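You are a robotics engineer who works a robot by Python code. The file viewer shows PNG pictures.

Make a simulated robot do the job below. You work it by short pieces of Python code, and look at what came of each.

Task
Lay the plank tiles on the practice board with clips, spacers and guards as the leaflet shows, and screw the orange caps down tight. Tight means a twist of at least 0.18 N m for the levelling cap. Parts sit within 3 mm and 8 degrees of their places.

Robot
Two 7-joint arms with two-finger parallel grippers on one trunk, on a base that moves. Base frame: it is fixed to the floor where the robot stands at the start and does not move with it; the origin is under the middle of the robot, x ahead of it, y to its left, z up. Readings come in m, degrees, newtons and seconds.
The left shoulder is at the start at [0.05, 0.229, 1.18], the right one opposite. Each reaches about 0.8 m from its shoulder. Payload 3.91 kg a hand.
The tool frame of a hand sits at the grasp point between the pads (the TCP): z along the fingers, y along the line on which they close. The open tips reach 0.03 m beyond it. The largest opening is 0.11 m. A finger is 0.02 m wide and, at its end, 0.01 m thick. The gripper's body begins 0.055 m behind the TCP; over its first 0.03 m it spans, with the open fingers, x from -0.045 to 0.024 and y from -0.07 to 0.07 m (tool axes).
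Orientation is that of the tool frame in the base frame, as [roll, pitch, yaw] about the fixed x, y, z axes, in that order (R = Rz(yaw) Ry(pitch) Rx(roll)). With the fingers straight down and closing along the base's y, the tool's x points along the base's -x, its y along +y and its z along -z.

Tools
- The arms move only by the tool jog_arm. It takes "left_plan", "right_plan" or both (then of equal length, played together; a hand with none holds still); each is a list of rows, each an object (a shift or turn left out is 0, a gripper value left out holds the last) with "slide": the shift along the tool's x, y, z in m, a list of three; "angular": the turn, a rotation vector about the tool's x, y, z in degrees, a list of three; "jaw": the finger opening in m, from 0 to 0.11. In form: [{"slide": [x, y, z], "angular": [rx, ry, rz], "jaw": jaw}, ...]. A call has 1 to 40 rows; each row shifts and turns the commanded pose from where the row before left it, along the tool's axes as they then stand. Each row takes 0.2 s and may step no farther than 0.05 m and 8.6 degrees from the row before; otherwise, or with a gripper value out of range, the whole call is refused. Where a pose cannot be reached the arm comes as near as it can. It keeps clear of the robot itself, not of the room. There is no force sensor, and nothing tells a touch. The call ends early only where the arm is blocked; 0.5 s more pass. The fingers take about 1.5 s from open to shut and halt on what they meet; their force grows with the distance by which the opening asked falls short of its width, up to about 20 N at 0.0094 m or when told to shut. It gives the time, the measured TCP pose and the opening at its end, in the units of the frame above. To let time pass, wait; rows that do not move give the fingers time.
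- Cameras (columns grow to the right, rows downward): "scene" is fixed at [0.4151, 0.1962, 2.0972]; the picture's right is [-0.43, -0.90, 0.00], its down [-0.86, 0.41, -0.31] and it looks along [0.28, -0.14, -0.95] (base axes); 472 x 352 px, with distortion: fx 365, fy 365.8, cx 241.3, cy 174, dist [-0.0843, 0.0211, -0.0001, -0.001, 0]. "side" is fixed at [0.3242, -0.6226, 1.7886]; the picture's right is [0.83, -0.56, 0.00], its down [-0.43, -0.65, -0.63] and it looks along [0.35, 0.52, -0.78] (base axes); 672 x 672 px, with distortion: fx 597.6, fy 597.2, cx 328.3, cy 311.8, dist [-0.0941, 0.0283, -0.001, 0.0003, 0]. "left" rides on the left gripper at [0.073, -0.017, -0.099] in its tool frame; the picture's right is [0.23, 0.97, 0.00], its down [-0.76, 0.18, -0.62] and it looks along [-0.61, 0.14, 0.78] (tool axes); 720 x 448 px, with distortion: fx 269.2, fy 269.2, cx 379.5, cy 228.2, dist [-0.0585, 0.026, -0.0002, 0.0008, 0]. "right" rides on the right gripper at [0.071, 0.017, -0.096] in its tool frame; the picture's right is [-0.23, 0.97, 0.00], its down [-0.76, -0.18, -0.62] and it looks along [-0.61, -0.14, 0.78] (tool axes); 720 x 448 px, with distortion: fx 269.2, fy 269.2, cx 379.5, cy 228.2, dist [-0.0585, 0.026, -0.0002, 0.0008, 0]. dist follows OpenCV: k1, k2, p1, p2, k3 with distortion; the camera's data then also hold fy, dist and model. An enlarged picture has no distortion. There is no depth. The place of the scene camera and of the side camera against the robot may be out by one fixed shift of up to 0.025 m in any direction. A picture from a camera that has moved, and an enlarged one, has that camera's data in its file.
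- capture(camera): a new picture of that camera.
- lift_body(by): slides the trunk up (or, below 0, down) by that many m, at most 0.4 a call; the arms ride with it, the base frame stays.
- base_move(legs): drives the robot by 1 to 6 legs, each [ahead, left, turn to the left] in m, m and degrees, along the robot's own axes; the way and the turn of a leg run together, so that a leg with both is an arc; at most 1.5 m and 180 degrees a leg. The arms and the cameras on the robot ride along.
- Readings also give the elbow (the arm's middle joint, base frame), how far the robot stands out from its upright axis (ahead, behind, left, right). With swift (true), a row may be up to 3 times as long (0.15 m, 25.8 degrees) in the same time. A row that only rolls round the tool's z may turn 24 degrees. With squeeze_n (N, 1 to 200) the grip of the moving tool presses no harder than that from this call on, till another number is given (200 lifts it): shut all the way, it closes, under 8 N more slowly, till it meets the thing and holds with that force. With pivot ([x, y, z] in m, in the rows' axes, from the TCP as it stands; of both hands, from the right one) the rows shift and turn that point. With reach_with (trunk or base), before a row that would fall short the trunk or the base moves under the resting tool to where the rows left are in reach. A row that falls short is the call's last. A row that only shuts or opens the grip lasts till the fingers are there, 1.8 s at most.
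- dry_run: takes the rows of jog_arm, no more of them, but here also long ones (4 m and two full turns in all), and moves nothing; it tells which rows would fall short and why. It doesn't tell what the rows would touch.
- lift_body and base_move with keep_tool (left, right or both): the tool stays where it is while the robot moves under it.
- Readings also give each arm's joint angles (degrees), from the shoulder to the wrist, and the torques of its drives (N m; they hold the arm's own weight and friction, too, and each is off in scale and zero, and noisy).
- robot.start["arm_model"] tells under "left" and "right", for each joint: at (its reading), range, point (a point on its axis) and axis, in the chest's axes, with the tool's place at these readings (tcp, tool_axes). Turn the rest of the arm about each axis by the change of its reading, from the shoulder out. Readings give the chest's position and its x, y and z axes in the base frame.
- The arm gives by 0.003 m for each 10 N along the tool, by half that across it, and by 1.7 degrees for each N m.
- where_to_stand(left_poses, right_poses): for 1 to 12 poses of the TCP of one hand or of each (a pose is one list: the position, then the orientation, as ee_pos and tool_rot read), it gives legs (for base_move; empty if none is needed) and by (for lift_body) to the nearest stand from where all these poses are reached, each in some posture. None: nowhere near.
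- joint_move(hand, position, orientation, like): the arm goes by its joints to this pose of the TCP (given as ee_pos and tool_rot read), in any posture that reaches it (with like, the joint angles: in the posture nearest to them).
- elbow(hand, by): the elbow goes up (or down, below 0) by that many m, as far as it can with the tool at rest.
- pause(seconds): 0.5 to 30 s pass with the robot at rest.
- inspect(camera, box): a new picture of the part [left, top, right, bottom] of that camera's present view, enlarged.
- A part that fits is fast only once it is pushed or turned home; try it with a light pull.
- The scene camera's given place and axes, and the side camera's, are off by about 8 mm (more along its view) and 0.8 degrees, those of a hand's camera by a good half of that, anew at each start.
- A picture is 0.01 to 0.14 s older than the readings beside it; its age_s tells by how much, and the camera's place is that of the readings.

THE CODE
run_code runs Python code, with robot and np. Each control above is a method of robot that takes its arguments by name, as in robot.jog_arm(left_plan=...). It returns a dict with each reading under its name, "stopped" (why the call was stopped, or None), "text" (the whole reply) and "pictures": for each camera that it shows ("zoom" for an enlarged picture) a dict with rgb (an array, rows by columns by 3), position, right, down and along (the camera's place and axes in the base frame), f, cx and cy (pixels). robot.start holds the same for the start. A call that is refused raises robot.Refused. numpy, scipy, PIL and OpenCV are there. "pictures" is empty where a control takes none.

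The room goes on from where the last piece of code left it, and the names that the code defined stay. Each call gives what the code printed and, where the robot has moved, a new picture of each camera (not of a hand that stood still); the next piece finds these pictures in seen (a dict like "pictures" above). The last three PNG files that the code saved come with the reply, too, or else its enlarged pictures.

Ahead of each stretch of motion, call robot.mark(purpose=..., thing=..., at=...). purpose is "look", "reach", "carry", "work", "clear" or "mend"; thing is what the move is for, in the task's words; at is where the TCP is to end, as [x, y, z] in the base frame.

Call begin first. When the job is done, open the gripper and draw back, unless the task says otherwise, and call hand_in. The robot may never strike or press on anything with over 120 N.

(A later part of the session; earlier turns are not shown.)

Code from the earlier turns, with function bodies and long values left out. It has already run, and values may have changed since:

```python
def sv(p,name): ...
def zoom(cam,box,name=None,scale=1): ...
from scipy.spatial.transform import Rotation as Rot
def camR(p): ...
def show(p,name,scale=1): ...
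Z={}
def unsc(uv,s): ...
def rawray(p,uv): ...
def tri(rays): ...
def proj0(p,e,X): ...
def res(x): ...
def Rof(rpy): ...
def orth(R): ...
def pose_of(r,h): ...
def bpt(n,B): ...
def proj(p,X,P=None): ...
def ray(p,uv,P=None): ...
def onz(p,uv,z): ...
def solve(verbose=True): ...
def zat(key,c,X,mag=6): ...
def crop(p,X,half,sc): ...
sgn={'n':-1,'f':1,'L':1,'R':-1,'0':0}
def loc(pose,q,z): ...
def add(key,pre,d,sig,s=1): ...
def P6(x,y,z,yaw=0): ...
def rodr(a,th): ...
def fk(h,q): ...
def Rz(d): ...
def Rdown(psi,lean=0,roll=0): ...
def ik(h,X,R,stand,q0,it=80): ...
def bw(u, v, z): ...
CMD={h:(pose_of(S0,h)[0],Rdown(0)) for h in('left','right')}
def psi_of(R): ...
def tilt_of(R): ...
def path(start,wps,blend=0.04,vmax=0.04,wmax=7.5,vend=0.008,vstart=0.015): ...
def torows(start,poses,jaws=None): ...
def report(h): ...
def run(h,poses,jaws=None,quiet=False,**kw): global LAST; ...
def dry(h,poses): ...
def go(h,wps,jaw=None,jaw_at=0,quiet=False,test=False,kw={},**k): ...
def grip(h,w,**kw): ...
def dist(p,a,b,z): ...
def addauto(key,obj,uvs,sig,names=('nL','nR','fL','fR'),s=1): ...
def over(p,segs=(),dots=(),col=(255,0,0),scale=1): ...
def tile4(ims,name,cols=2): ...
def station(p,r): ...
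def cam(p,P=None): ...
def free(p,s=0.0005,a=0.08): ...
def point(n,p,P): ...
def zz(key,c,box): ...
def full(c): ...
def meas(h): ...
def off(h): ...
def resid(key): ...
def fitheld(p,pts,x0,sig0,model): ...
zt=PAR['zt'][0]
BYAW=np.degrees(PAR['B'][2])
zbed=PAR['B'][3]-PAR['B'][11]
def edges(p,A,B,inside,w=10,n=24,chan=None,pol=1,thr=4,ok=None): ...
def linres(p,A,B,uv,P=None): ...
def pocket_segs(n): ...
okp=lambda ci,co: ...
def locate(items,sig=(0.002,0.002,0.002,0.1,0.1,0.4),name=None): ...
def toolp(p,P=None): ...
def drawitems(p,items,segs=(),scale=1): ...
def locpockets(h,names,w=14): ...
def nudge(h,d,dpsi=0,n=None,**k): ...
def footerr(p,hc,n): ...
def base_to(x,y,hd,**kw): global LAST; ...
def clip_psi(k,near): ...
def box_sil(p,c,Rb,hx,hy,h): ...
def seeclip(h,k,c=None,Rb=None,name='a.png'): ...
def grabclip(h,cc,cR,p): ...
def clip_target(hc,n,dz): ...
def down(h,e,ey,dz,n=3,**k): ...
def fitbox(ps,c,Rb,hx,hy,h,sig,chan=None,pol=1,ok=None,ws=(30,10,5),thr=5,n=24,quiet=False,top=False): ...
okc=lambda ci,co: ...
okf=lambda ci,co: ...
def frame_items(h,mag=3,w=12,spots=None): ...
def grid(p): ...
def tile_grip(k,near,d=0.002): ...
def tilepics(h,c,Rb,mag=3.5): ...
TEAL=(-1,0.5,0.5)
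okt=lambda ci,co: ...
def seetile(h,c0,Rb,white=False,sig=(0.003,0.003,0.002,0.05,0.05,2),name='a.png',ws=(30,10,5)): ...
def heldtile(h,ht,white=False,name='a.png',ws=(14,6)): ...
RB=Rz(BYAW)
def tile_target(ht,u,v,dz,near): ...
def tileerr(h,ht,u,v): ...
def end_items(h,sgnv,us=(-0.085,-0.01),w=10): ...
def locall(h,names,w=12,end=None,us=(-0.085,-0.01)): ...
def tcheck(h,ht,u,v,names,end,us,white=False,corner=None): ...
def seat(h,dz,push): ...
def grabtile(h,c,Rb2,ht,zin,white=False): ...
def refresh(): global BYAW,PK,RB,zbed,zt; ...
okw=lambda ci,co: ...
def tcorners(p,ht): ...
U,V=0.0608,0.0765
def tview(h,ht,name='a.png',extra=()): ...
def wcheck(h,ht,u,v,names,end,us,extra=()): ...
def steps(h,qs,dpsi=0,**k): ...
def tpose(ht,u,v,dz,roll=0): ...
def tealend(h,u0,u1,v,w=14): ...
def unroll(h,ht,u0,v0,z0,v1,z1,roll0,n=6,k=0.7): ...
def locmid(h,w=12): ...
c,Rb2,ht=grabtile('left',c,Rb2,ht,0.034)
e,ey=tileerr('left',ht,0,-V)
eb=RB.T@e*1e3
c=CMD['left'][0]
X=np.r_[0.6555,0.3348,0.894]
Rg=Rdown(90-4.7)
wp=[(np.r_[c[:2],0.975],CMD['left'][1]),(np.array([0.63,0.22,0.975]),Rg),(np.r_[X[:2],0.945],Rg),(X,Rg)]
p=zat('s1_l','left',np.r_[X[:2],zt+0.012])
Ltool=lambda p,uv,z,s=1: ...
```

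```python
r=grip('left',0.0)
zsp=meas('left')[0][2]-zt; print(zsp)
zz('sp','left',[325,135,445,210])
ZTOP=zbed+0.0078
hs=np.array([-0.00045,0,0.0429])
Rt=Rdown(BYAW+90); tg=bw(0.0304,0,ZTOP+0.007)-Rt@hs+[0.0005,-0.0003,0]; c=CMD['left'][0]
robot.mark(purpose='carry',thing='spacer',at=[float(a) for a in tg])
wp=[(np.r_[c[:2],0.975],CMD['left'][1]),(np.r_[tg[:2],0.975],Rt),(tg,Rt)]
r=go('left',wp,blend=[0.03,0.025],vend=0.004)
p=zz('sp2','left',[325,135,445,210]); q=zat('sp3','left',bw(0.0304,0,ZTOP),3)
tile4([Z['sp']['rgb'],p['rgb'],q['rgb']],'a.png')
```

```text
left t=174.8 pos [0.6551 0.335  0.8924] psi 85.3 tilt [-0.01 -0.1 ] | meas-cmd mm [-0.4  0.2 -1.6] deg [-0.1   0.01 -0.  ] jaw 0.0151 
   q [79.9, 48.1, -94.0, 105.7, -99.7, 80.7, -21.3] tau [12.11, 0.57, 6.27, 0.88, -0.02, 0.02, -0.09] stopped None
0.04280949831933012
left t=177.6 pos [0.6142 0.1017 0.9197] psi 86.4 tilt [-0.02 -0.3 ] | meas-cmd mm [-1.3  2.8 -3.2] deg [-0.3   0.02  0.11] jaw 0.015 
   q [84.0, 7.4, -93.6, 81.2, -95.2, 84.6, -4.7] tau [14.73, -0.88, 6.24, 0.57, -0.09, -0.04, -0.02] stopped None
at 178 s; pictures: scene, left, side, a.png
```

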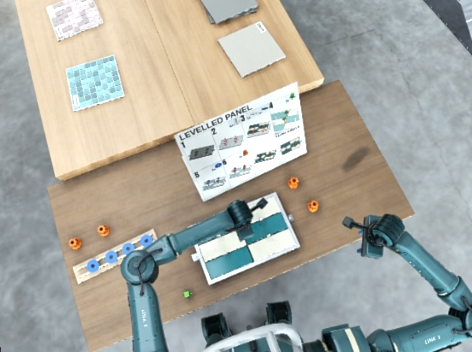

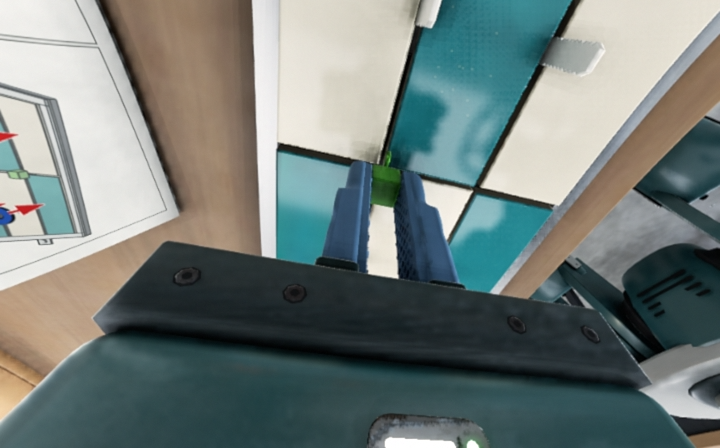

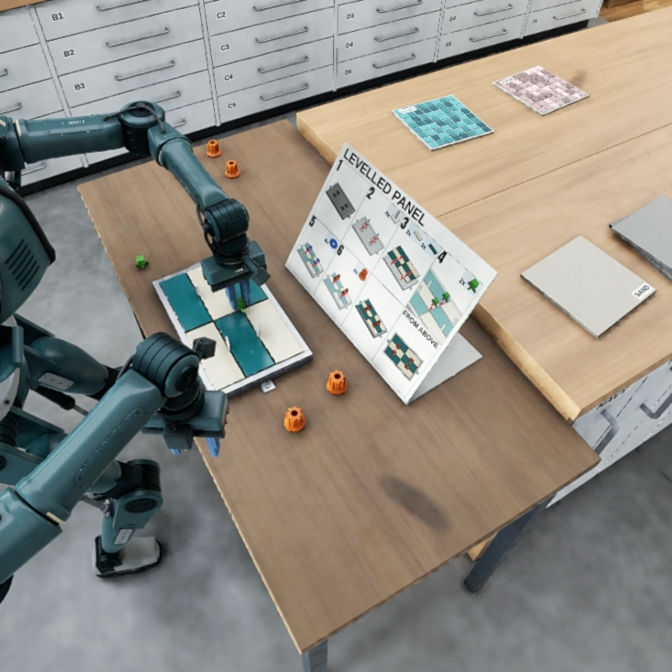

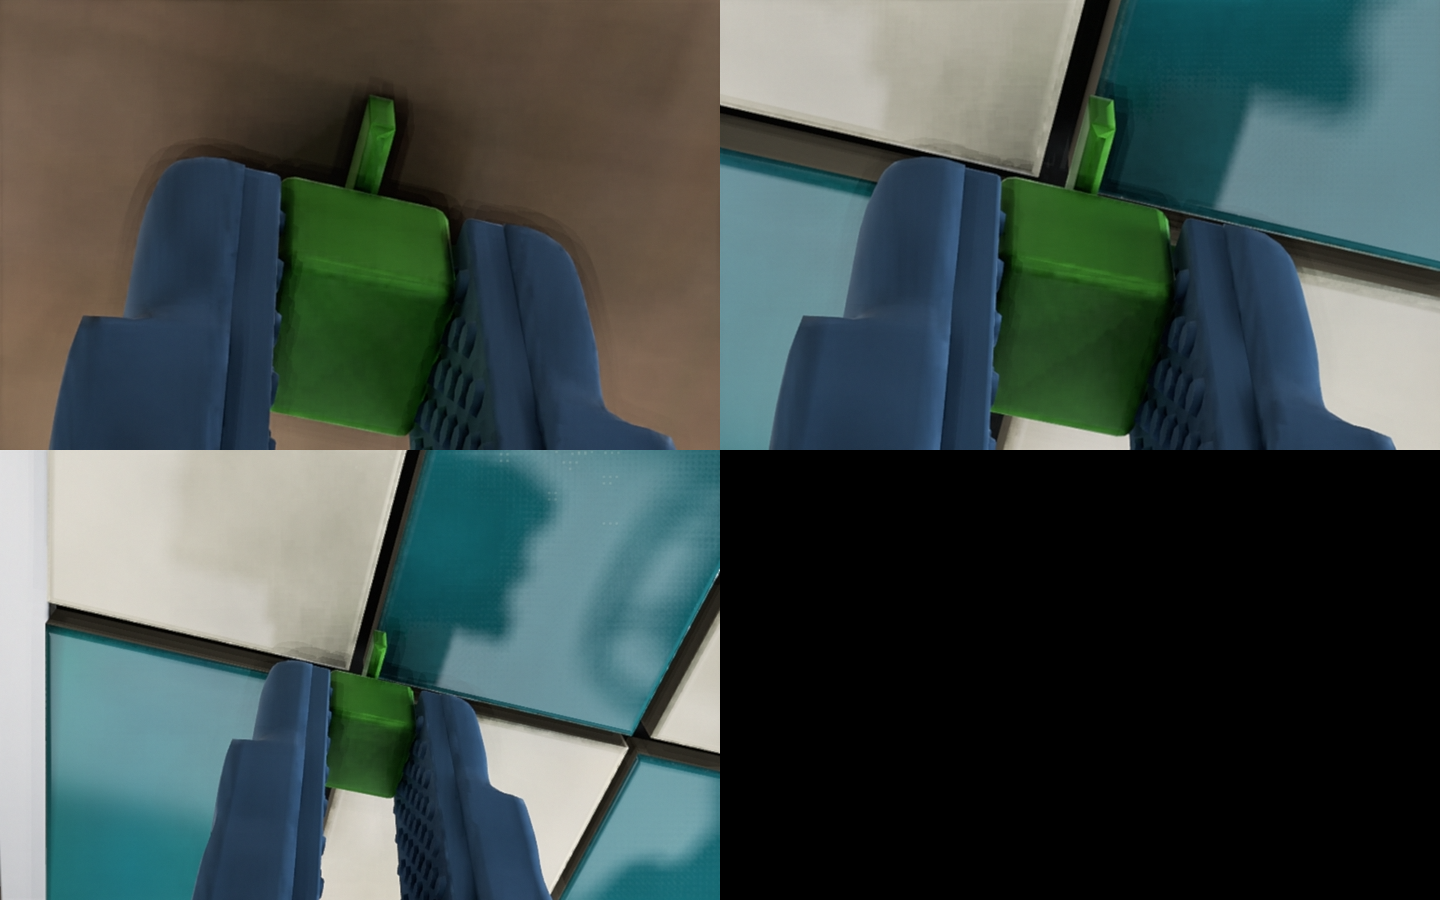

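```python
ZE=zbed+0.007
TEALS={'fL','nL','mR'}; UC={'f':0.0611,'m':0,'n':-0.0611}
EDG={}
for k in('fL','mL','nL','fR','mR','nR'):
    s=sgn[k[1]]; u=UC[k[0]]
    EDG[k+'e']=[np.array([u-0.027,s*0.002]),np.array([u+0.027,s*0.002]),np.array([u,s*0.07]),k]
    for sd_ in (1,-1):
        if k[0]=='m' or sd_==-np.sign(u): EDG[k+('+' if sd_>0 else '-')]=[np.array([u+sd_*0.029,s*0.004]),np.array([u+sd_*0.029,s*0.062]),np.array([u,s*0.03]),k]
dark=lambda co: co[2]<co[0]+12 and co[1]<co[0]+14 and co.mean()<115
okW=lambda ci,co: dark(co) and ci.mean()>120 and ci[2]<ci[0]+2 and ci[1]<ci[0]+15
okT=lambda ci,co: dark(co) and ci[1]-ci[0]>18 and ci[2]<ci[1]+22 and ci[2]>ci[1]-15
def joint_items(pics,w,keys=None):
    it=[]
    for key,(a,b,m,k) in EDG.items():
        if keys and key not in keys: continue
        A,B,M=bw(*a,ZE),bw(*b,ZE),bw(*m,ZE)
        for p in pics:
            uv=edges(p,A,B,M,w=w,n=30,chan=TEAL if k in TEALS else None,thr=2.5 if k in TEALS else 6,ok=okT if k in TEALS else okW)
            if len(uv)>=4: it.append((p,A,B,uv,key))
    return it
def toboard(X): return RB.T@(X-bw(0,0,0))
def jpics(h,uc,vc=0): return [zat('j%d'%i,h,bw(uc+du,vc+dv,ZTOP),3.5) for i,(du,dv) in enumerate([(0.022,-0.012),(-0.022,-0.012),(0,0.03)])]
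pics=jpics('left',0.0304)+[zat('j3','left',bw(-0.045,-0.01,ZTOP),3.5),zat('j4','left',bw(-0.03,0.03,ZTOP),3.5)]
fp,fi=frame_items('left',w=14); locate(fi,sig=(0.002,0.002,0.002,0.05,0.1,0.4))
it=joint_items(pics,22)
MAP={}
for key in EDG:
    P_=np.array([toboard(onz(p,u,ZE))[:2] for p,A,B,uv,kk in it if kk==key for u in uv])
    if len(P_)<5: print(key,'none'); continue
    ax=1 if key[-1]=='e' else 0; m=np.abs(P_[:,ax]-np.median(P_[:,ax]))<0.0005; co=np.polyfit(P_[m,1-ax],P_[m,ax],1)
    MAP[key]=(co,P_[m,1-ax].min(),P_[m,1-ax].max(),np.median(P_[m,ax])); print(key,m.sum(),len(m),'at %.2f'%(np.median(P_[m,ax])*1e3),'slope deg %.2f'%np.degrees(co[0]),'range',(np.array(MAP[key][1:3])*1e3).round())
p=Z['sp2']; t,R=toolp(p)
hs=fitheld(p,[([0.014,-0.0011,0],(370,95)),([0.014,0.0011,0],(393,99))],np.r_[-0.00045,0,0.0429,0,0,0],np.r_[0.002,0.002,0.0002,0.001,0.001,0.003],None)
print('spacer in board mm',toboard(t+R@hs[:3])*1e3-[0,0,ZTOP*1e3],psi_of(R)-90-BYAW)
show(drawitems(pics[0],[i[:4] for i in it]),'a.png')
```

```text
locate: n 53 med|r| 0.16 d mm [-0.95  0.06  1.12] deg [ 0.08 -0.    0.02] sd [0.23 2.   0.15]
fLe 51 56 at 4.13 slope deg 0.02 range [47. 85.]
fL- none
mLe 74 75 at 3.01 slope deg -0.03 range [-24.   2.]
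mL+ 18 18 at 28.23 slope deg 0.09 range [29. 37.]
mL- 75 75 at -30.17 slope deg 0.12 range [ 8. 45.]
nLe 80 80 at 3.72 slope deg 0.14 range [-86. -38.]
nL+ 74 74 at -32.84 slope deg -0.19 range [ 8. 48.]
fRe 46 46 at -0.19 slope deg -0.08 range [46. 85.]
fR- 42 42 at 31.92 slope deg 0.21 range [-46.  -7.]
mRe 98 98 at -0.09 slope deg 0.00 range [-24.  19.]
mR+ 39 39 at 28.73 slope deg 0.19 range [-48. -11.]
mR- 52 52 at -29.50 slope deg 0.11 range [-53.  -7.]
nRe 78 78 at -0.50 slope deg 0.10 range [-86. -38.]
nR+ 50 50 at -33.45 slope deg 0.07 range [-49.  -7.]
held [-0.64 -0.   42.9 ] [ 0. -0. -0.] res [-0.1 -0.7  0.1  0.7]
spacer in board mm [28.8603  1.8808  5.442 ] 0.0614534345178912
at 178 s; pictures: a.png
```

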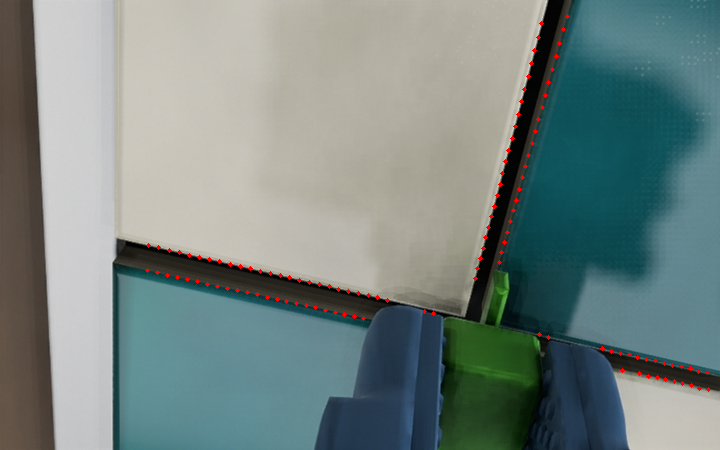

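```python
for key,(co,lo,hi,md) in MAP.items():
    a,b,m,k=EDG[key]; ax=1 if key[-1]=='e' else 0
    for q in(a,b): q[ax]=np.polyval(co,q[1-ax]) if hi-lo>0.02 else md
KEYS=list(MAP)
def locj(h,uc,vc=0,w=22,frame=True):
    pics=jpics(h,uc,vc); fi=frame_items(h,w=14)[1] if frame else []
    import io,contextlib
    for ww in (w,6):
        it=joint_items(pics,ww,KEYS)
        with contextlib.redirect_stdout(io.StringIO() if ww==w else __import__('sys').stdout): locate([i[:4] for i in it]+fi,sig=(0.002,0.002,0.002,0.07,0.1,0.4))
    return pics,it
def sperr(h,u,v):
    p=zz('sp2',h,[325,135,445,210]); t,R=toolp(p); q=toboard(t+R@hs[:3]); e=np.array([u,v,ZTOP])-q; ey=-(psi_of(R)-np.degrees(hs[5])-90-BYAW)
    print('spacer to go mm',(e*1e3).round(2),'yaw %.2f'%ey); show(p,'a.png'); return e*1e3,ey
r=steps('left',[(1.0,0.2,-1.5),(1.1,0.2,-3.2),(1.1,0.2,-4.8)])
pics,it=locj('left',0.0304); e,ey=sperr('left',0.0304,0.00146)
```

```text
left t=178.5 pos [0.616  0.1004 0.9174] psi 86.3 tilt [-0.02 -0.3 ] | meas-cmd mm [-0.6  1.3 -0.7] deg [-0.3   0.02  0.01] jaw 0.015 
   q [83.7, 7.2, -93.8, 80.6, -95.4, 84.3, -5.0] tau [14.44, -1.02, 6.2, 0.57, -0.11, -0.07, -0.02] stopped None
locate: n 497 med|r| 0.06 d mm [-1.12  0.18 -0.15] deg [ 0.07 -0.11  0.04] sd [0.03 0.05 0.04]
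spacer to go mm [ 0.36  0.18 -1.94] yaw -0.05
at 179 s; pictures: scene, left, side, a.png
```

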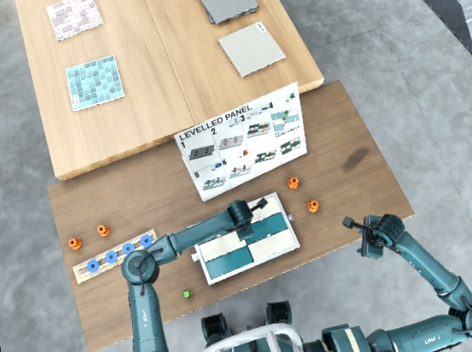

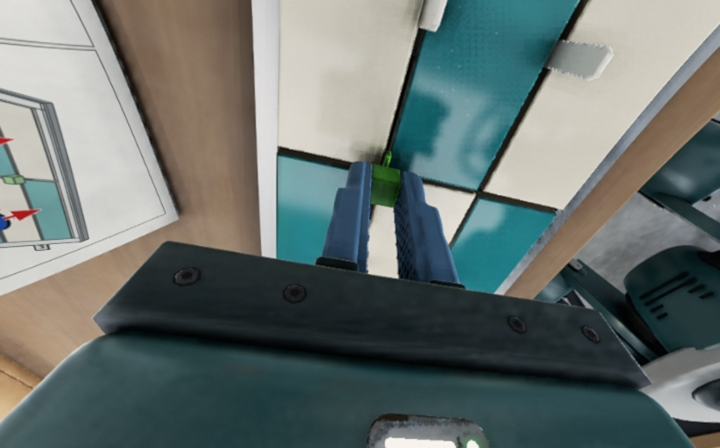

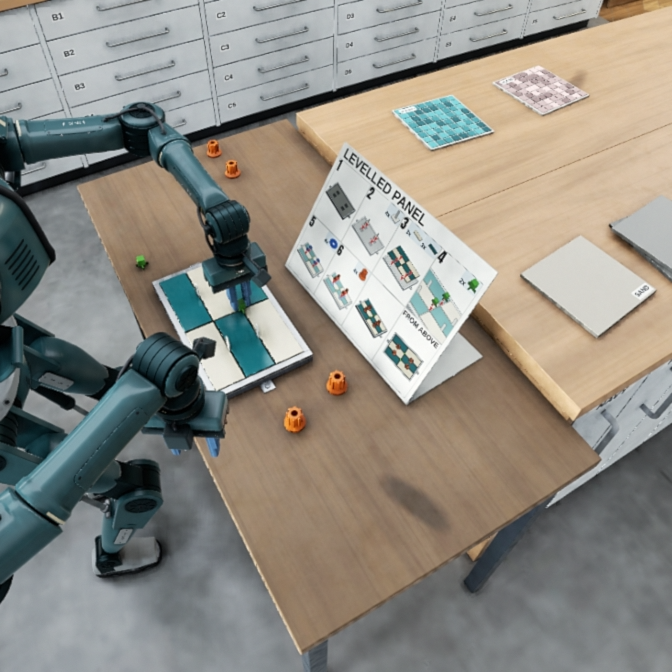

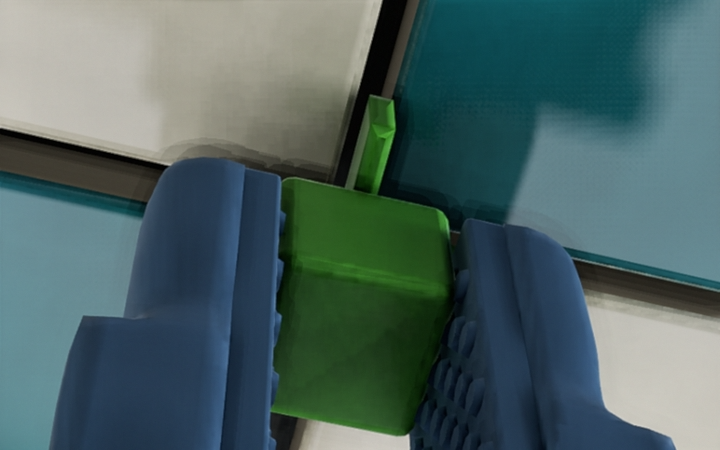

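```python
r=steps('left',[(0.3,0.2,-1.0),(0.3,0.2,-2.5),(0.3,0.2,-4.0)])
pics,it=locj('left',0.0304); e,ey=sperr('left',0.0304,0.00146)
```

```text
left t=179.5 pos [0.6157 0.0997 0.9143] psi 86.3 tilt [-0.12 -0.29] | meas-cmd mm [-1.3  0.5  0.2] deg [-0.29  0.12  0.01] jaw 0.015 
   q [83.4, 7.2, -94.0, 80.2, -95.6, 84.0, -5.3] tau [14.19, -0.82, 6.24, 0.3, -0.11, 0.03, -0.05] stopped None
locate: n 477 med|r| 0.11 d mm [-0.16  1.03 -0.08] deg [ 0.07 -0.13  0.05] sd [0.03 0.04 0.04]
spacer to go mm [-0.73  0.14  1.61] yaw -0.04
at 179 s; pictures: scene, left, side, a.png
```

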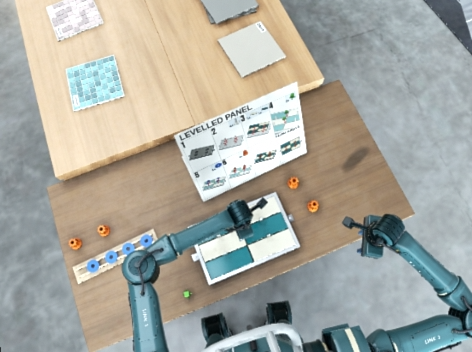

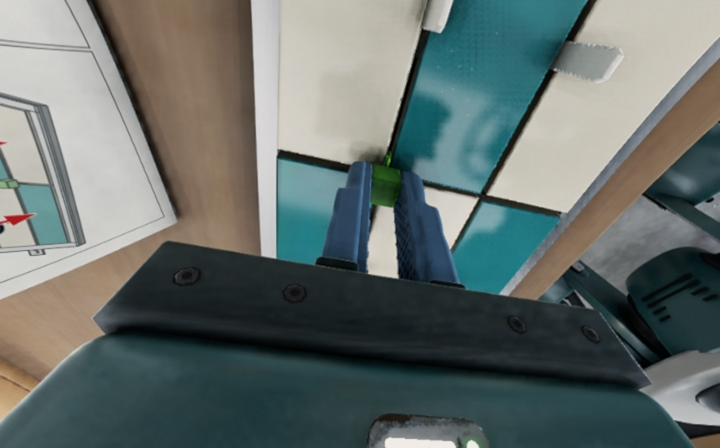

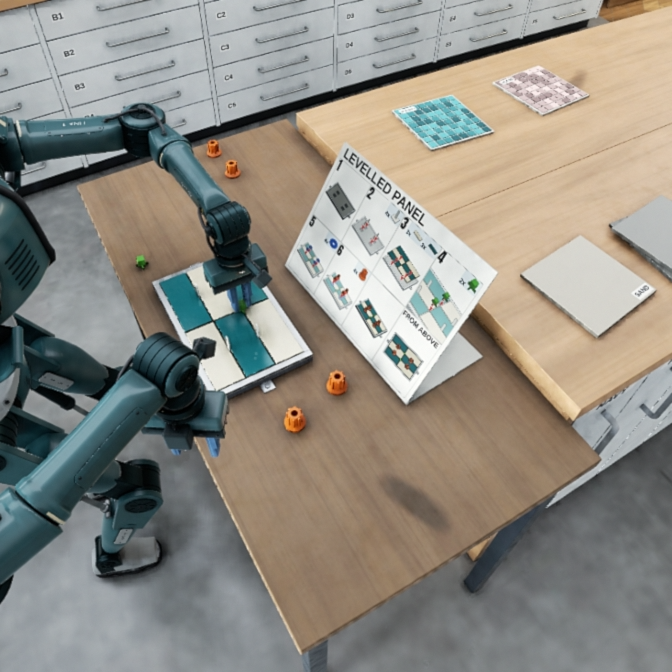

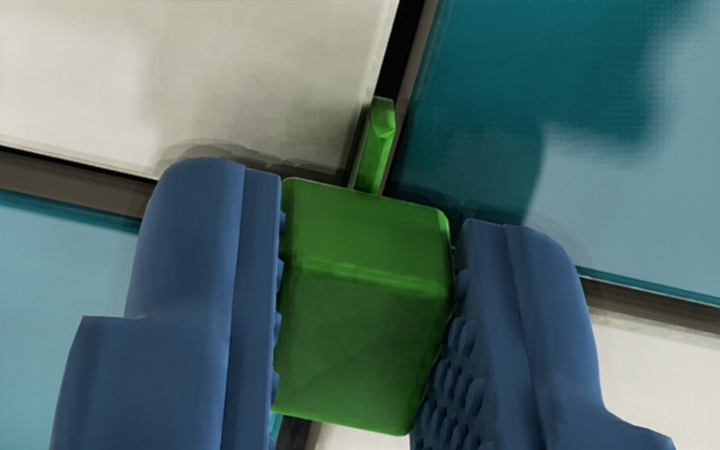

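```python
r=steps('left',[(-0.3,0,-1.5),(-0.4,0,-3.5),(-0.4,0,-5.5),(-0.4,0,-6.8)])
pics,it=locj('left',0.0304); e,ey=sperr('left',0.0304,0.00146)
```

```text
left t=180.5 pos [0.6154 0.1006 0.9106] psi 86.4 tilt [-0.01 -0.2 ] | meas-cmd mm [-1.2  1.3  3.3] deg [-0.2   0.01  0.11] jaw 0.015 
   q [83.0, 7.1, -94.2, 80.1, -96.0, 83.6, -5.2] tau [10.72, -1.27, 3.84, 0.21, -0.17, -0.29, -0.08] stopped None
locate: n 469 med|r| 0.30 d mm [-0.8   1.07 -0.3 ] deg [ 0.05 -0.18  0.03] sd [0.03 0.04 0.04]
spacer to go mm [-0.11 -0.07  5.  ] yaw -0.09
at 181 s; pictures: scene, left, side, a.png
```

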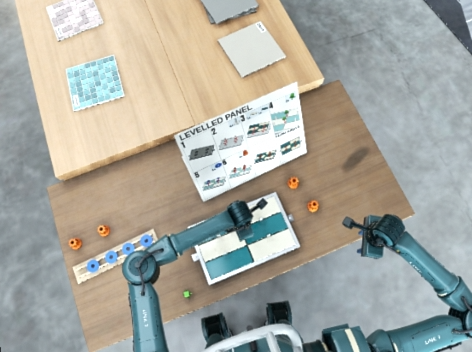

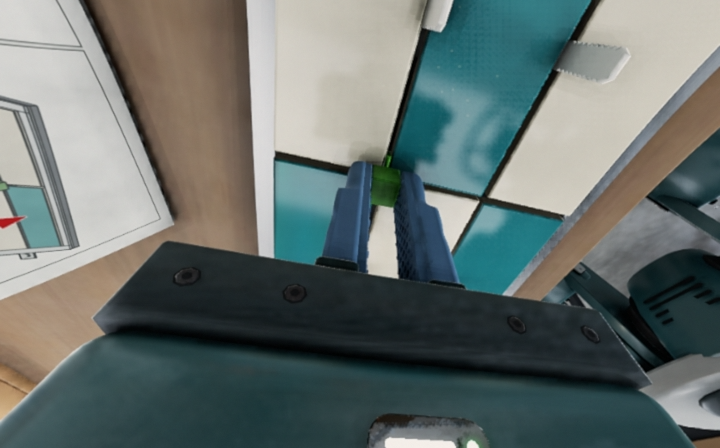

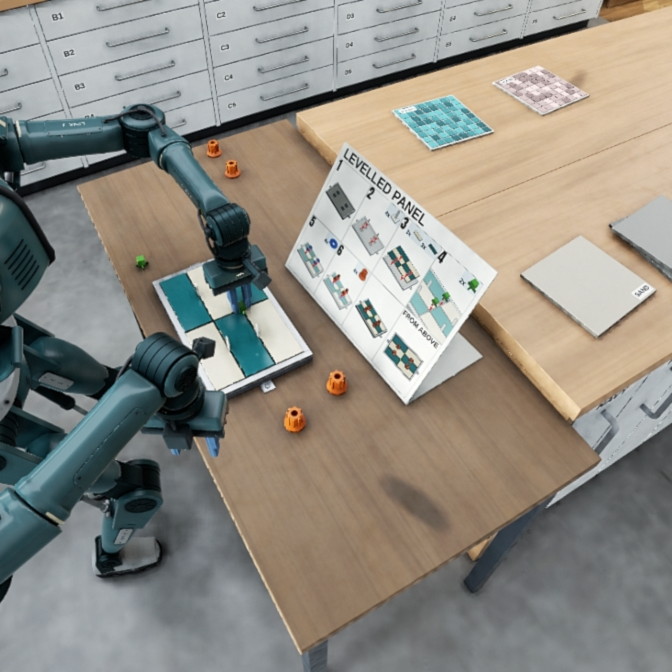

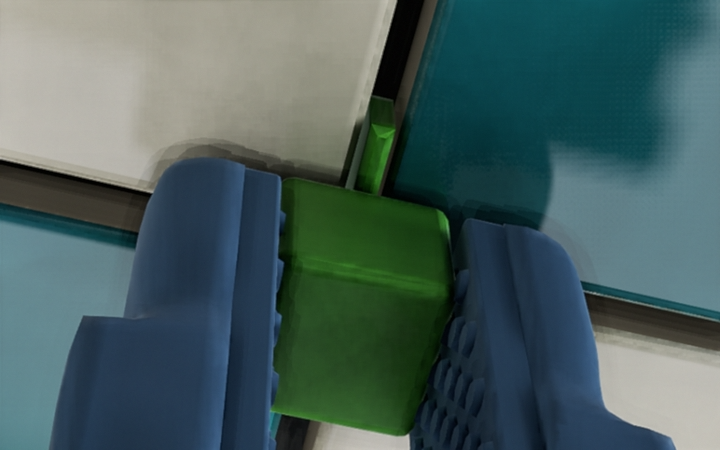

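```python
p=Z['s1_l']; t,R=toolp(p)
def onx(p,uv,x):
    t,R=toolp(p); o,d=ray(p,uv); o=R.T@(o-t); d=R.T@d; return ((o+d*(x-o[0])/d[0])*1e3).round(2)
for x in (0.0068,0.0073,0.0078): print(x,'bottom edge',onx(p,unsc((585,197),1.5),x),'top edge',onx(p,unsc((580,318),1.5),x))
t,R=meas('left'); X=t+R@hs[:3]
a=zat('t','side',X+[0,0,0.005]); show(crop(a,X+[0,0,0.005],100,3.5),'a.png')
```

```text
0.0068 bottom edge [ 6.8   0.67 37.17] top edge [ 6.8   0.04 21.95]
0.0073 bottom edge [ 7.3   0.51 36.1 ] top edge [ 7.3  -0.11 21.  ]
0.0078 bottom edge [ 7.8   0.36 35.04] top edge [ 7.8  -0.26 20.06]
at 181 s; pictures: a.png
```

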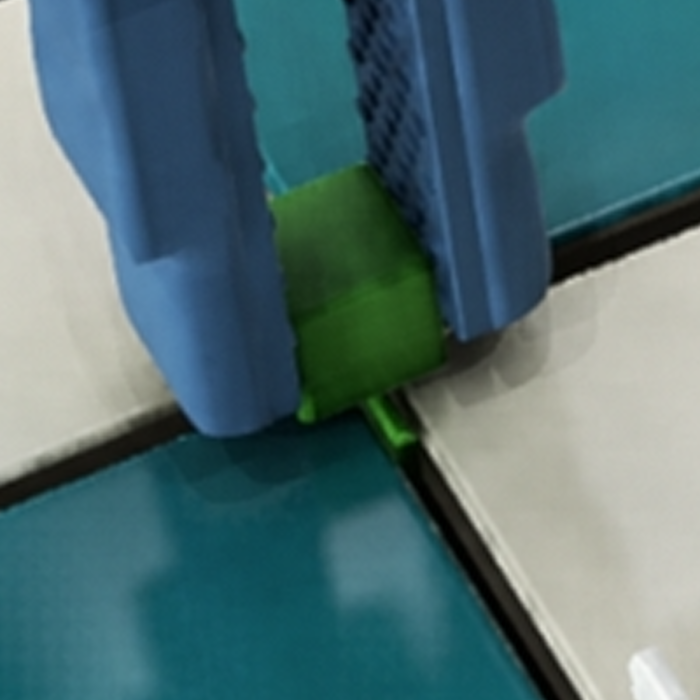

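```python
robot.mark(purpose='clear',thing='spacer',at=[0.615,0.1,0.975])
t,R=CMD['left']
r=run('left',[(t+[0,0,0.002],R)]*2,[None,0.032],quiet=True)
a=zz('sp2','left',[325,135,445,210])['rgb']
c=CMD['left'][0]; X=np.r_[0.4988,0.3502,0.894]; Rg=Rdown(90-13.7)
robot.mark(purpose='reach',thing='spacer',at=[float(a_) for a_ in X])
wp=[(np.r_[c[:2],0.972],CMD['left'][1]),(np.array([0.55,0.25,0.965]),Rdown(80)),(np.r_[X[:2],0.93],Rg),(X,Rg)]
d=robot.dry_run(left_plan=torows(CMD['left'],path(CMD['left'],wp,blend=[0.025,0.08,0.02])))['text']; print(d); assert 'every row' in d
r=go('left',wp,blend=[0.025,0.08,0.02],vend=0.005)
p=zz('s2_l','left',[325,135,445,210]); tile4([a,p['rgb']],'a.png')
```

```text
every row is in reach
left t=184.1 pos [0.4971 0.3505 0.8942] psi 75.8 tilt [-0.1   0.02] | meas-cmd mm [-1.7  0.3  0.2] deg [ 0.02  0.1  -0.5 ] jaw 0.0319 
   q [78.4, 54.8, -101.8, 137.9, -110.5, 81.0, -3.9] tau [8.79, 0.27, 4.82, 1.93, -0.06, 0.01, -0.02] stopped None
at 184 s; pictures: scene, left, side, a.png
```

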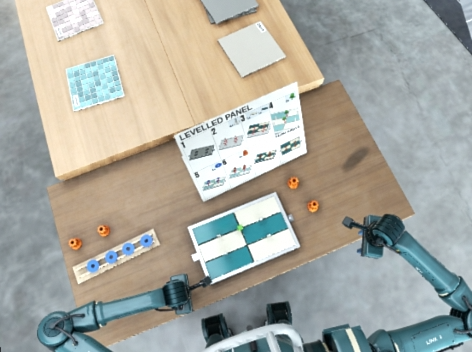

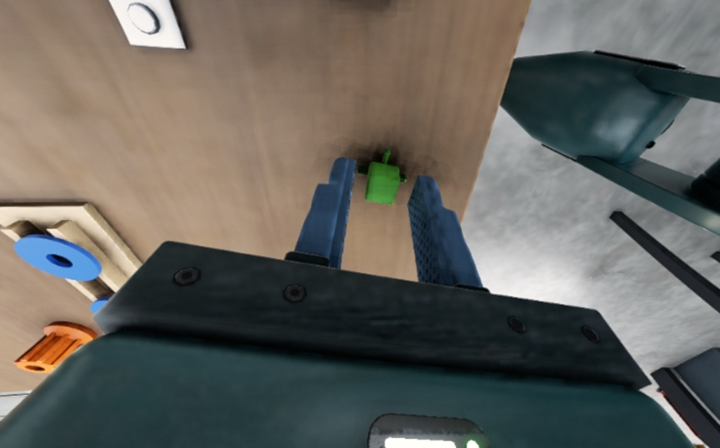

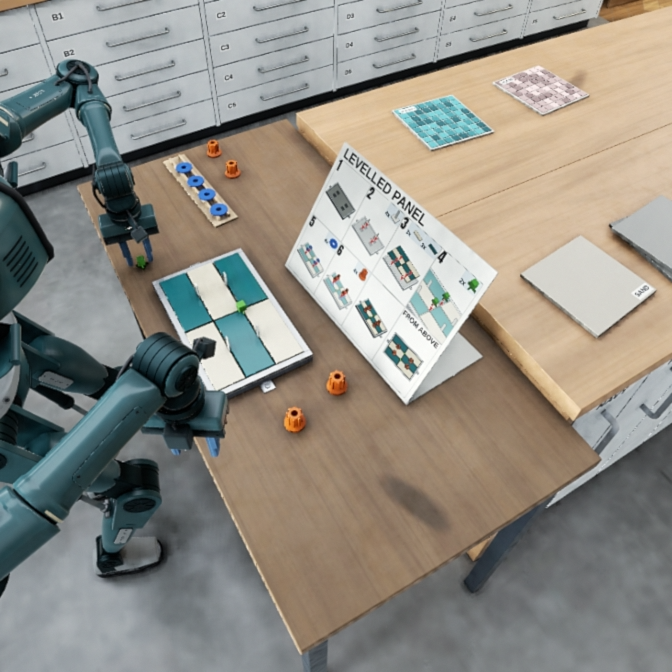

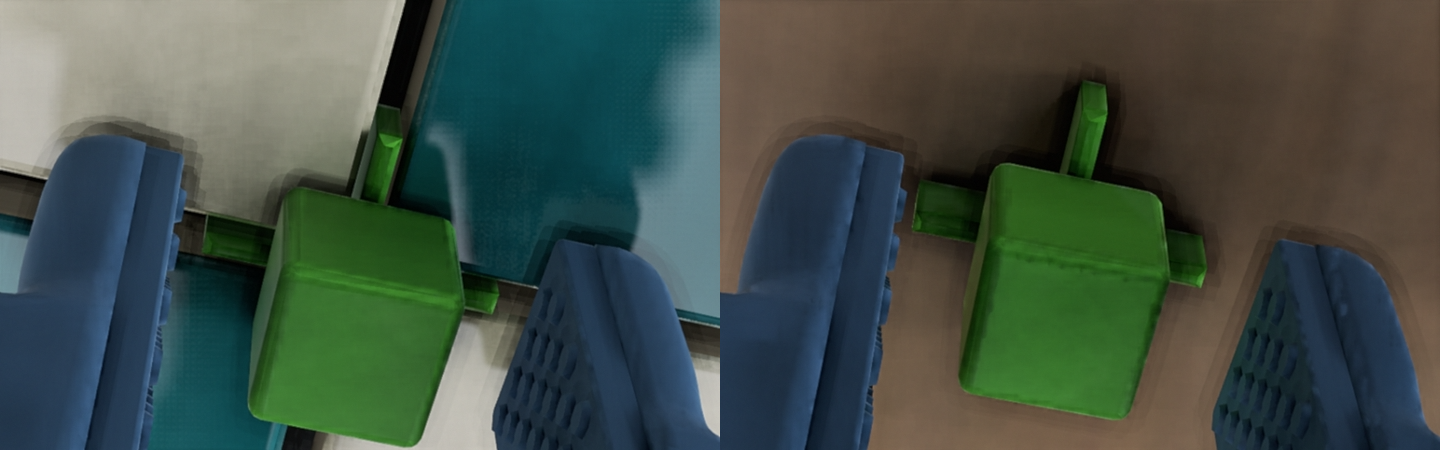

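```python
t,R=toolp(p); z0=t[2]-zt
hs=fitheld(p,[([0.014,-0.0011,0],(363,80)),([0.014,0.0011,0],(386,84)),([0.0011,-0.014,0],(199,180)),([0.0011,0.014,0],(481,236))],np.r_[0,0,z0,0,0,0],np.r_[0.003,0.003,0.001,0.002,0.002,0.03],None)
T=CMD['left']; r=run('left',[(T[0]+R@np.array([0,hs[1],0]),T[1])]*2,[None,0.0])
zz('sp','left',[325,135,445,210]); z1=meas('left')[0][2]-zt; print(z0,z1)
hs=np.r_[hs[0],0,(hs[2]+z1)/2,0,0,0]
Rt=Rdown(BYAW+90); tg=bw(-0.0315,0.0015,ZTOP+0.007)-Rt@hs[:3]+[0.001,-0.0015,0]; c=CMD['left'][0]
robot.mark(purpose='carry',thing='spacer',at=[float(a) for a in tg])
wp=[(np.r_[c[:2]+[0.008,-0.008],0.955],CMD['left'][1]),(np.array([0.535,0.25,0.975]),Rdown(82)),(np.r_[tg[:2],0.975],Rt),(tg,Rt)]
r=go('left',wp,blend=[0.03,0.05,0.025],vend=0.004)
pics,it=locj('left',-0.0304)
p=zz('sp2','left',[325,135,445,210])
tile4([Z['sp']['rgb'],p['rgb']],'a.png')
```

```text
held [-0.08 -0.58 44.46] [ 0.01 -0.   -1.05] res [-0.8 -0.1 -0.5  0.9  0.7 -1.2  0.7  0.3]
left t=185.0 pos [0.4986 0.3514 0.8949] psi 75.8 tilt [ 0. -0.] | meas-cmd mm [-0.8  1.3  0.9] deg [-0.  -0.  -0.5] jaw 0.015 
   q [78.5, 55.0, -101.7, 137.7, -110.4, 80.9, -4.3] tau [8.76, 1.02, 4.51, 2.06, -0.03, 0.04, -0.07] stopped None
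0.04480857709718511 0.04527444555323368
left t=187.9 pos [0.5532 0.1046 0.9238] psi 86.1 tilt [ 0.19 -0.11] | meas-cmd mm [-1.2  1.  -1.1] deg [-0.11 -0.19 -0.19] jaw 0.0149 
   q [83.3, 7.9, -94.6, 93.0, -97.3, 84.7, 6.6] tau [13.29, -0.06, 6.19, 0.78, -0.13, -0.12, -0.03] stopped None
locate: n 453 med|r| 0.40 d mm [-0.56  0.77 -0.17] deg [-0.04 -0.43  0.06] sd [0.04 0.06 0.06]
at 188 s; pictures: scene, left, side, a.png
```

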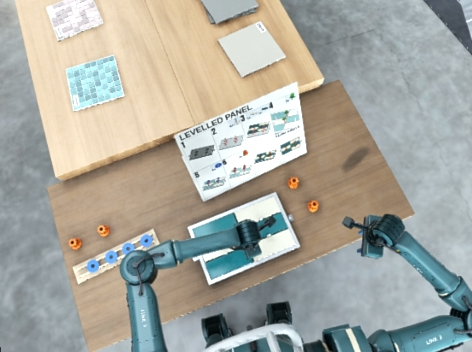

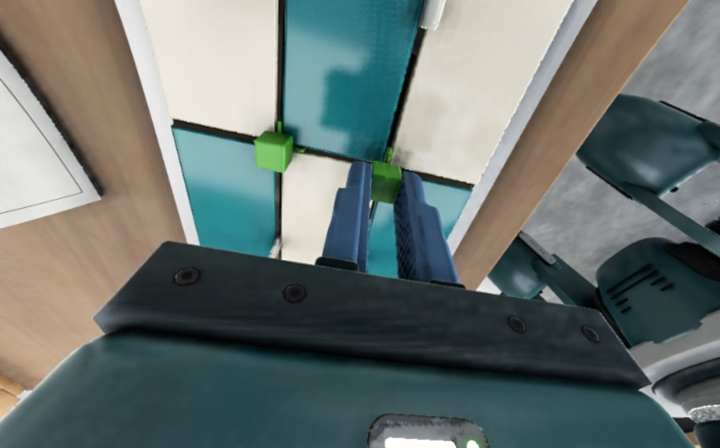

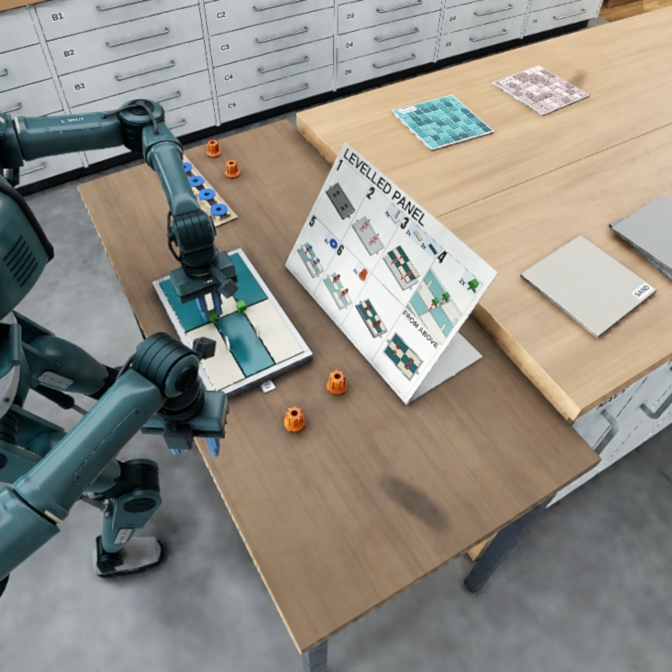

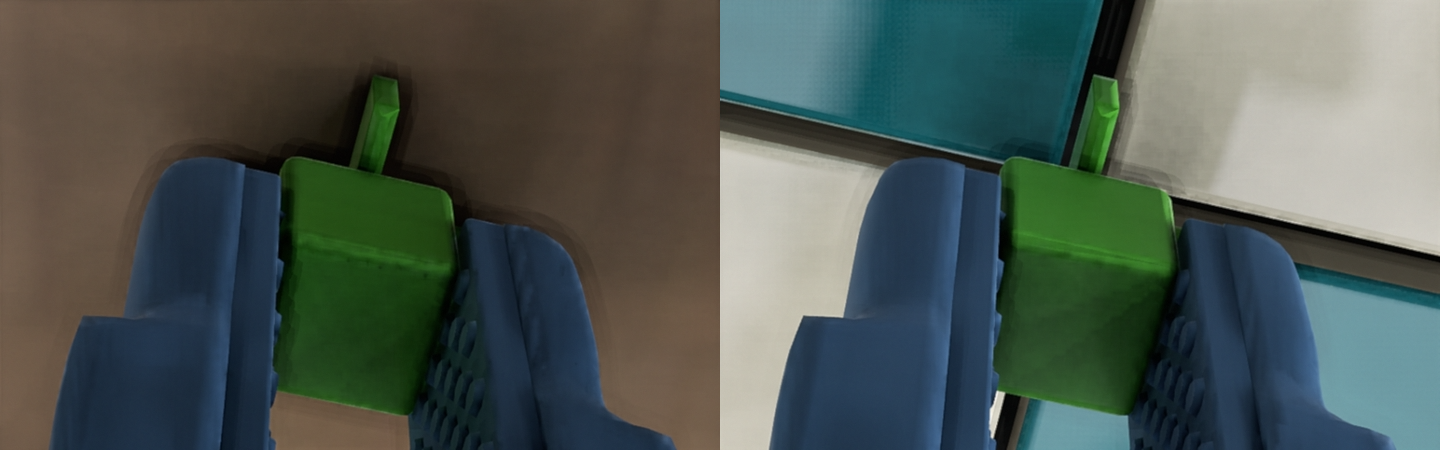

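```python
import inspect as _ins
pics,it=locj('left',-0.0304)
for p,A,B,uv,key in it:
    r=linres(p,A,B,uv); print(key,len(uv),np.round(np.median(r),2),end=' | ')
print()
e,ey=sperr('left',-0.0315,0.00146)
p=Z['sp2']
t,R=toolp(p)
def Wh(x,q): return t+R@(x[:3]+Rot.from_rotvec(x[3:]).as_matrix()@np.array(q))
print(proj(p,Wh(hs,[0.014,-0.0011,0])),proj(p,Wh(hs,[0.014,0.0011,0])))
p2=zat('spv','left',bw(-0.0315,0.0015,ZTOP+0.005),4); show(p2,'b.png')
```

```text
locate: n 451 med|r| 0.41 d mm [-0.56  0.78 -0.17] deg [-0.04 -0.43  0.06] sd [0.04 0.06 0.05]
mLe 16 -1.33 | mLe 11 -1.22 | mLe 16 -1.4 | mL+ 12 1.11 | mL+ 23 1.17 | nLe 12 0.19 | nLe 18 0.27 | nLe 18 0.25 | nL+ 7 0.42 | nL+ 10 0.45 | fR- 14 -1.12 | mRe 26 0.01 | mRe 17 0.19 | mRe 26 0.1 | mR+ 13 1.21 | mR- 24 0.87 | mR- 20 0.73 | mR- 4 0.35 | nRe 20 0.2 | nRe 26 0.3 | nRe 26 0.25 | nR+ 19 -0.36 | nR+ 11 -0.42 | 
spacer to go mm [-0.8   0.31 -5.77] yaw 0.24
[370.9526  80.0035] [394.0465  85.4232]
at 188 s; pictures: a.png, b.png
```

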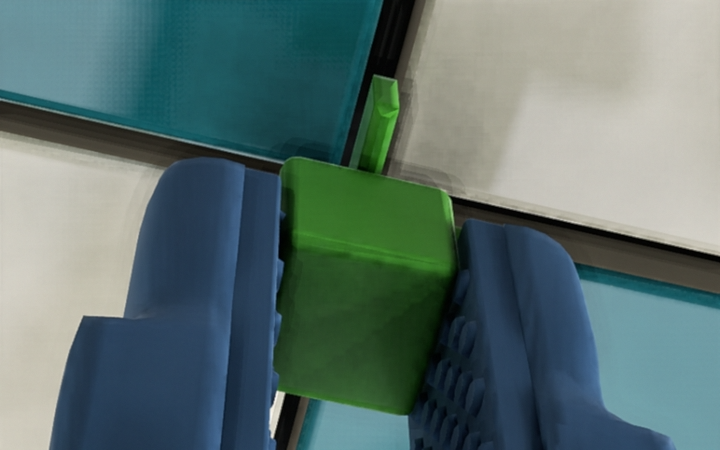

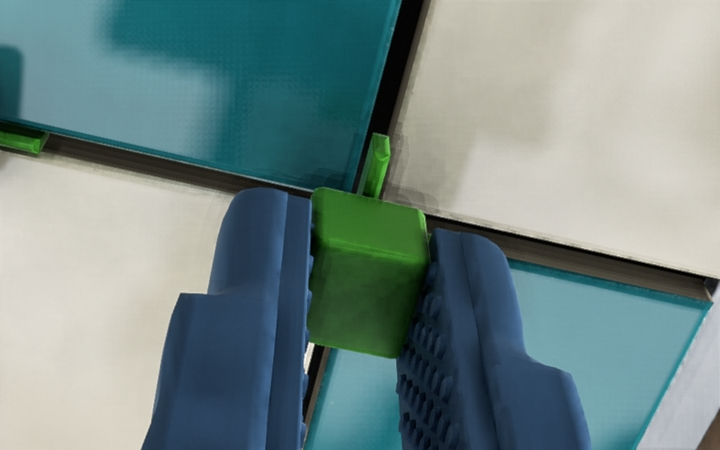

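```python
hs=fitheld(Z['sp2'],[([0.014,-0.0011,0],(373,74)),([0.014,0.0011,0],(398,79))],hs,np.r_[0.002,0.002,0.0002,0.001,0.001,0.003],None)
e,ey=sperr('left',-0.0315,0.00146)
robot.mark(purpose='carry',thing='second green spacer into the near joint crossing',at=list(CMD['left'][0]+[0,0,-0.011]))
steps('left',[(e[0],e[1],-2),(e[0],e[1],-4.2)],ey)
pics,it=locj('left',-0.0304)
e,ey=sperr('left',-0.0315,0.00146)
```

```text
held [ 0.55  0.12 44.87] [ 0.  0. -0.] res [ 0.9 -0.2 -0.9  0.2]
spacer to go mm [-0.68  0.94 -5.77] yaw 0.24
left t=188.8 pos [0.5552 0.1059 0.9184] psi 86.1 tilt [ 0.09 -0.11] | meas-cmd mm [ 1.4  1.3 -2.3] deg [-0.11 -0.09 -0.43] jaw 0.0149 
   q [82.9, 8.1, -95.0, 93.2, -97.7, 84.3, 6.8] tau [13.23, -1.15, 6.25, 0.65, -0.11, -0.1, -0.12] stopped None
locate: n 409 med|r| 0.38 d mm [-2.08  0.35 -0.08] deg [-0.02 -0.4   0.03] sd [0.04 0.05 0.06]
spacer to go mm [ 0.35 -0.69 -1.26] yaw 0.21
at 189 s; pictures: scene, left, side, a.png
```

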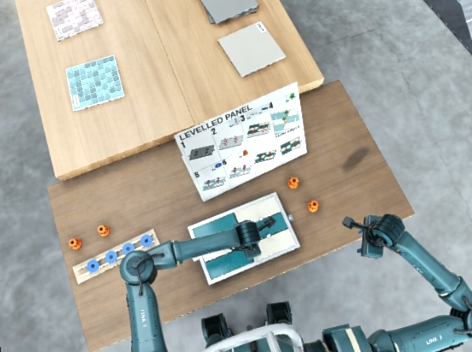

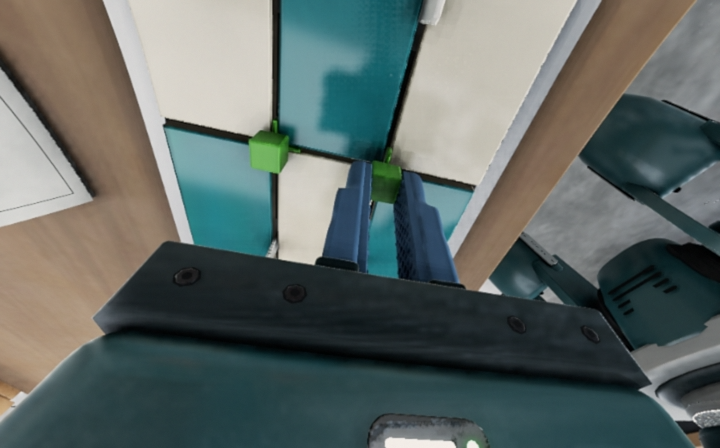

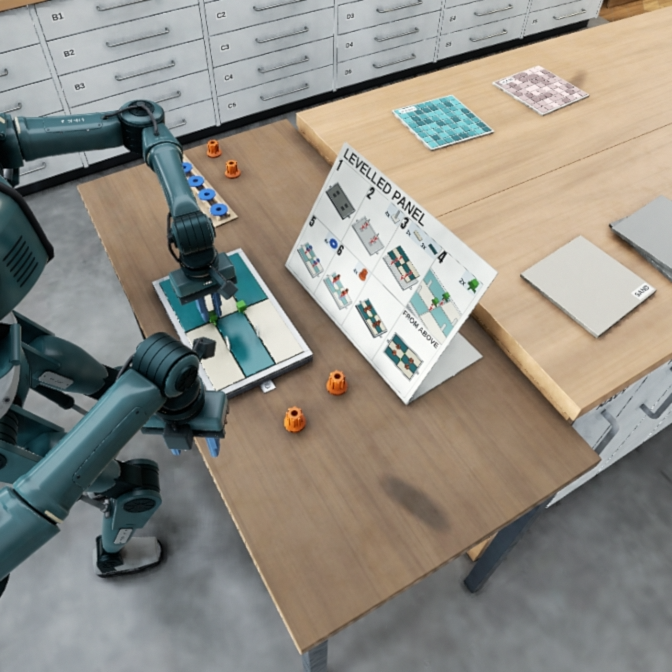

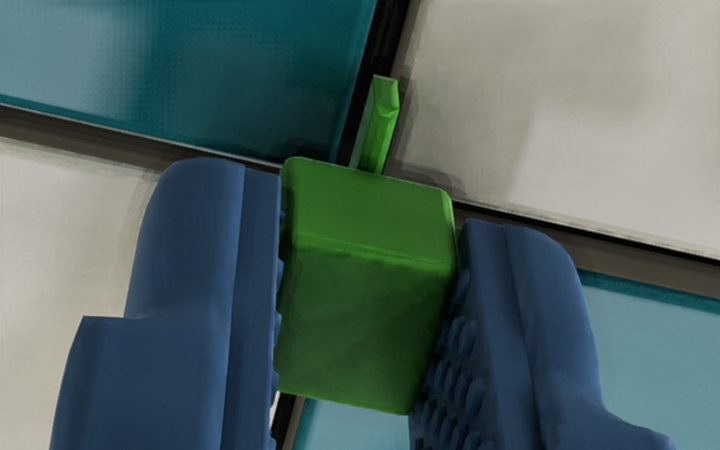

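```python
steps('left',[(0.35,-0.7,-0.3),(0.35,-0.7,-1.6),(0.35,-0.7,-3.0)],0.2)
pics,it=locj('left',-0.0304)
e,ey=sperr('left',-0.0315,0.00146)
```

```text
left t=189.6 pos [0.5538 0.1049 0.9184] psi 86.6 tilt [ 0.29 -0.22] | meas-cmd mm [-0.3  1.   0.7] deg [-0.22 -0.29 -0.13] jaw 0.0149 
   q [82.7, 7.8, -95.1, 92.8, -97.8, 84.2, 7.1] tau [12.5, -1.15, 5.96, 0.28, -0.13, -0.2, -0.08] stopped None
locate: n 376 med|r| 0.36 d mm [-1.06  0.58 -0.63] deg [ 0.02 -0.33  0.01] sd [0.04 0.05 0.05]
spacer to go mm [-0.12  0.42  0.57] yaw -0.31
at 190 s; pictures: scene, side, a.png
```

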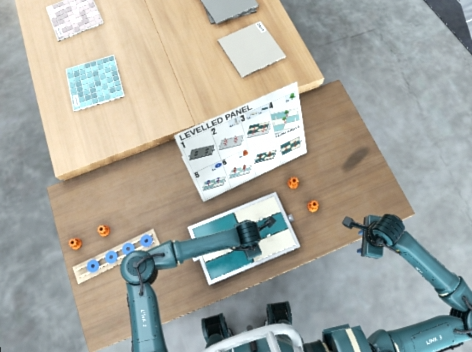

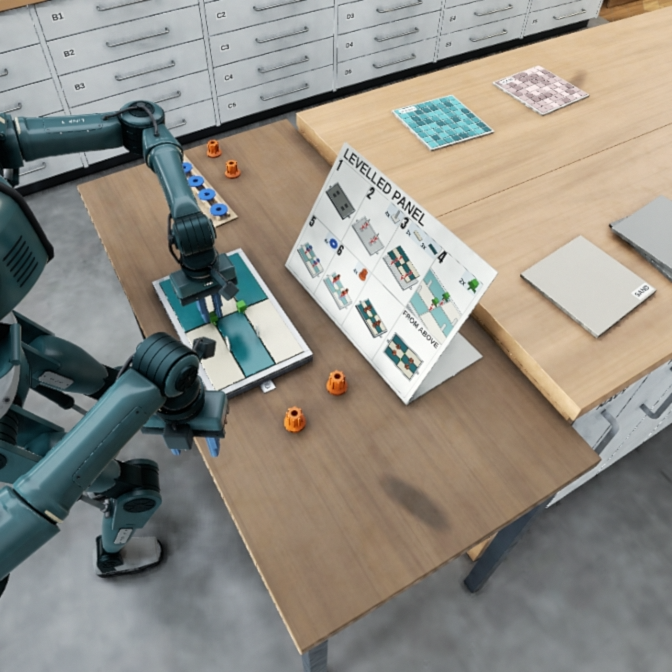

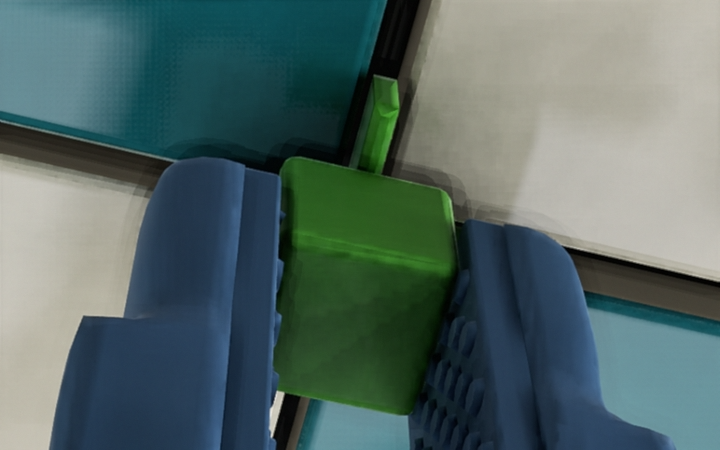

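```python
steps('left',[(-0.05,0.3,-1.0),(-0.05,0.3,-2.5)],-0.1)
pics,it=locj('left',-0.0304)
e,ey=sperr('left',-0.0315,0.00146)
```

```text
left t=190.4 pos [0.5536 0.1058 0.9147] psi 86.6 tilt [ 0.19 -0.21] | meas-cmd mm [-0.4  1.6 -0.5] deg [-0.21 -0.19 -0.03] jaw 0.0149 
   q [82.4, 7.9, -95.3, 92.9, -98.1, 83.9, 7.2] tau [13.19, -1.38, 6.11, 0.5, 0.01, 0.02, -0.07] stopped None
locate: n 384 med|r| 0.38 d mm [-0.15  1.14 -0.9 ] deg [ 0.02 -0.37 -0.01] sd [0.04 0.05 0.05]
spacer to go mm [ 0.13 -0.29  3.59] yaw -0.30
at 190 s; pictures: scene, left, side, a.png
```

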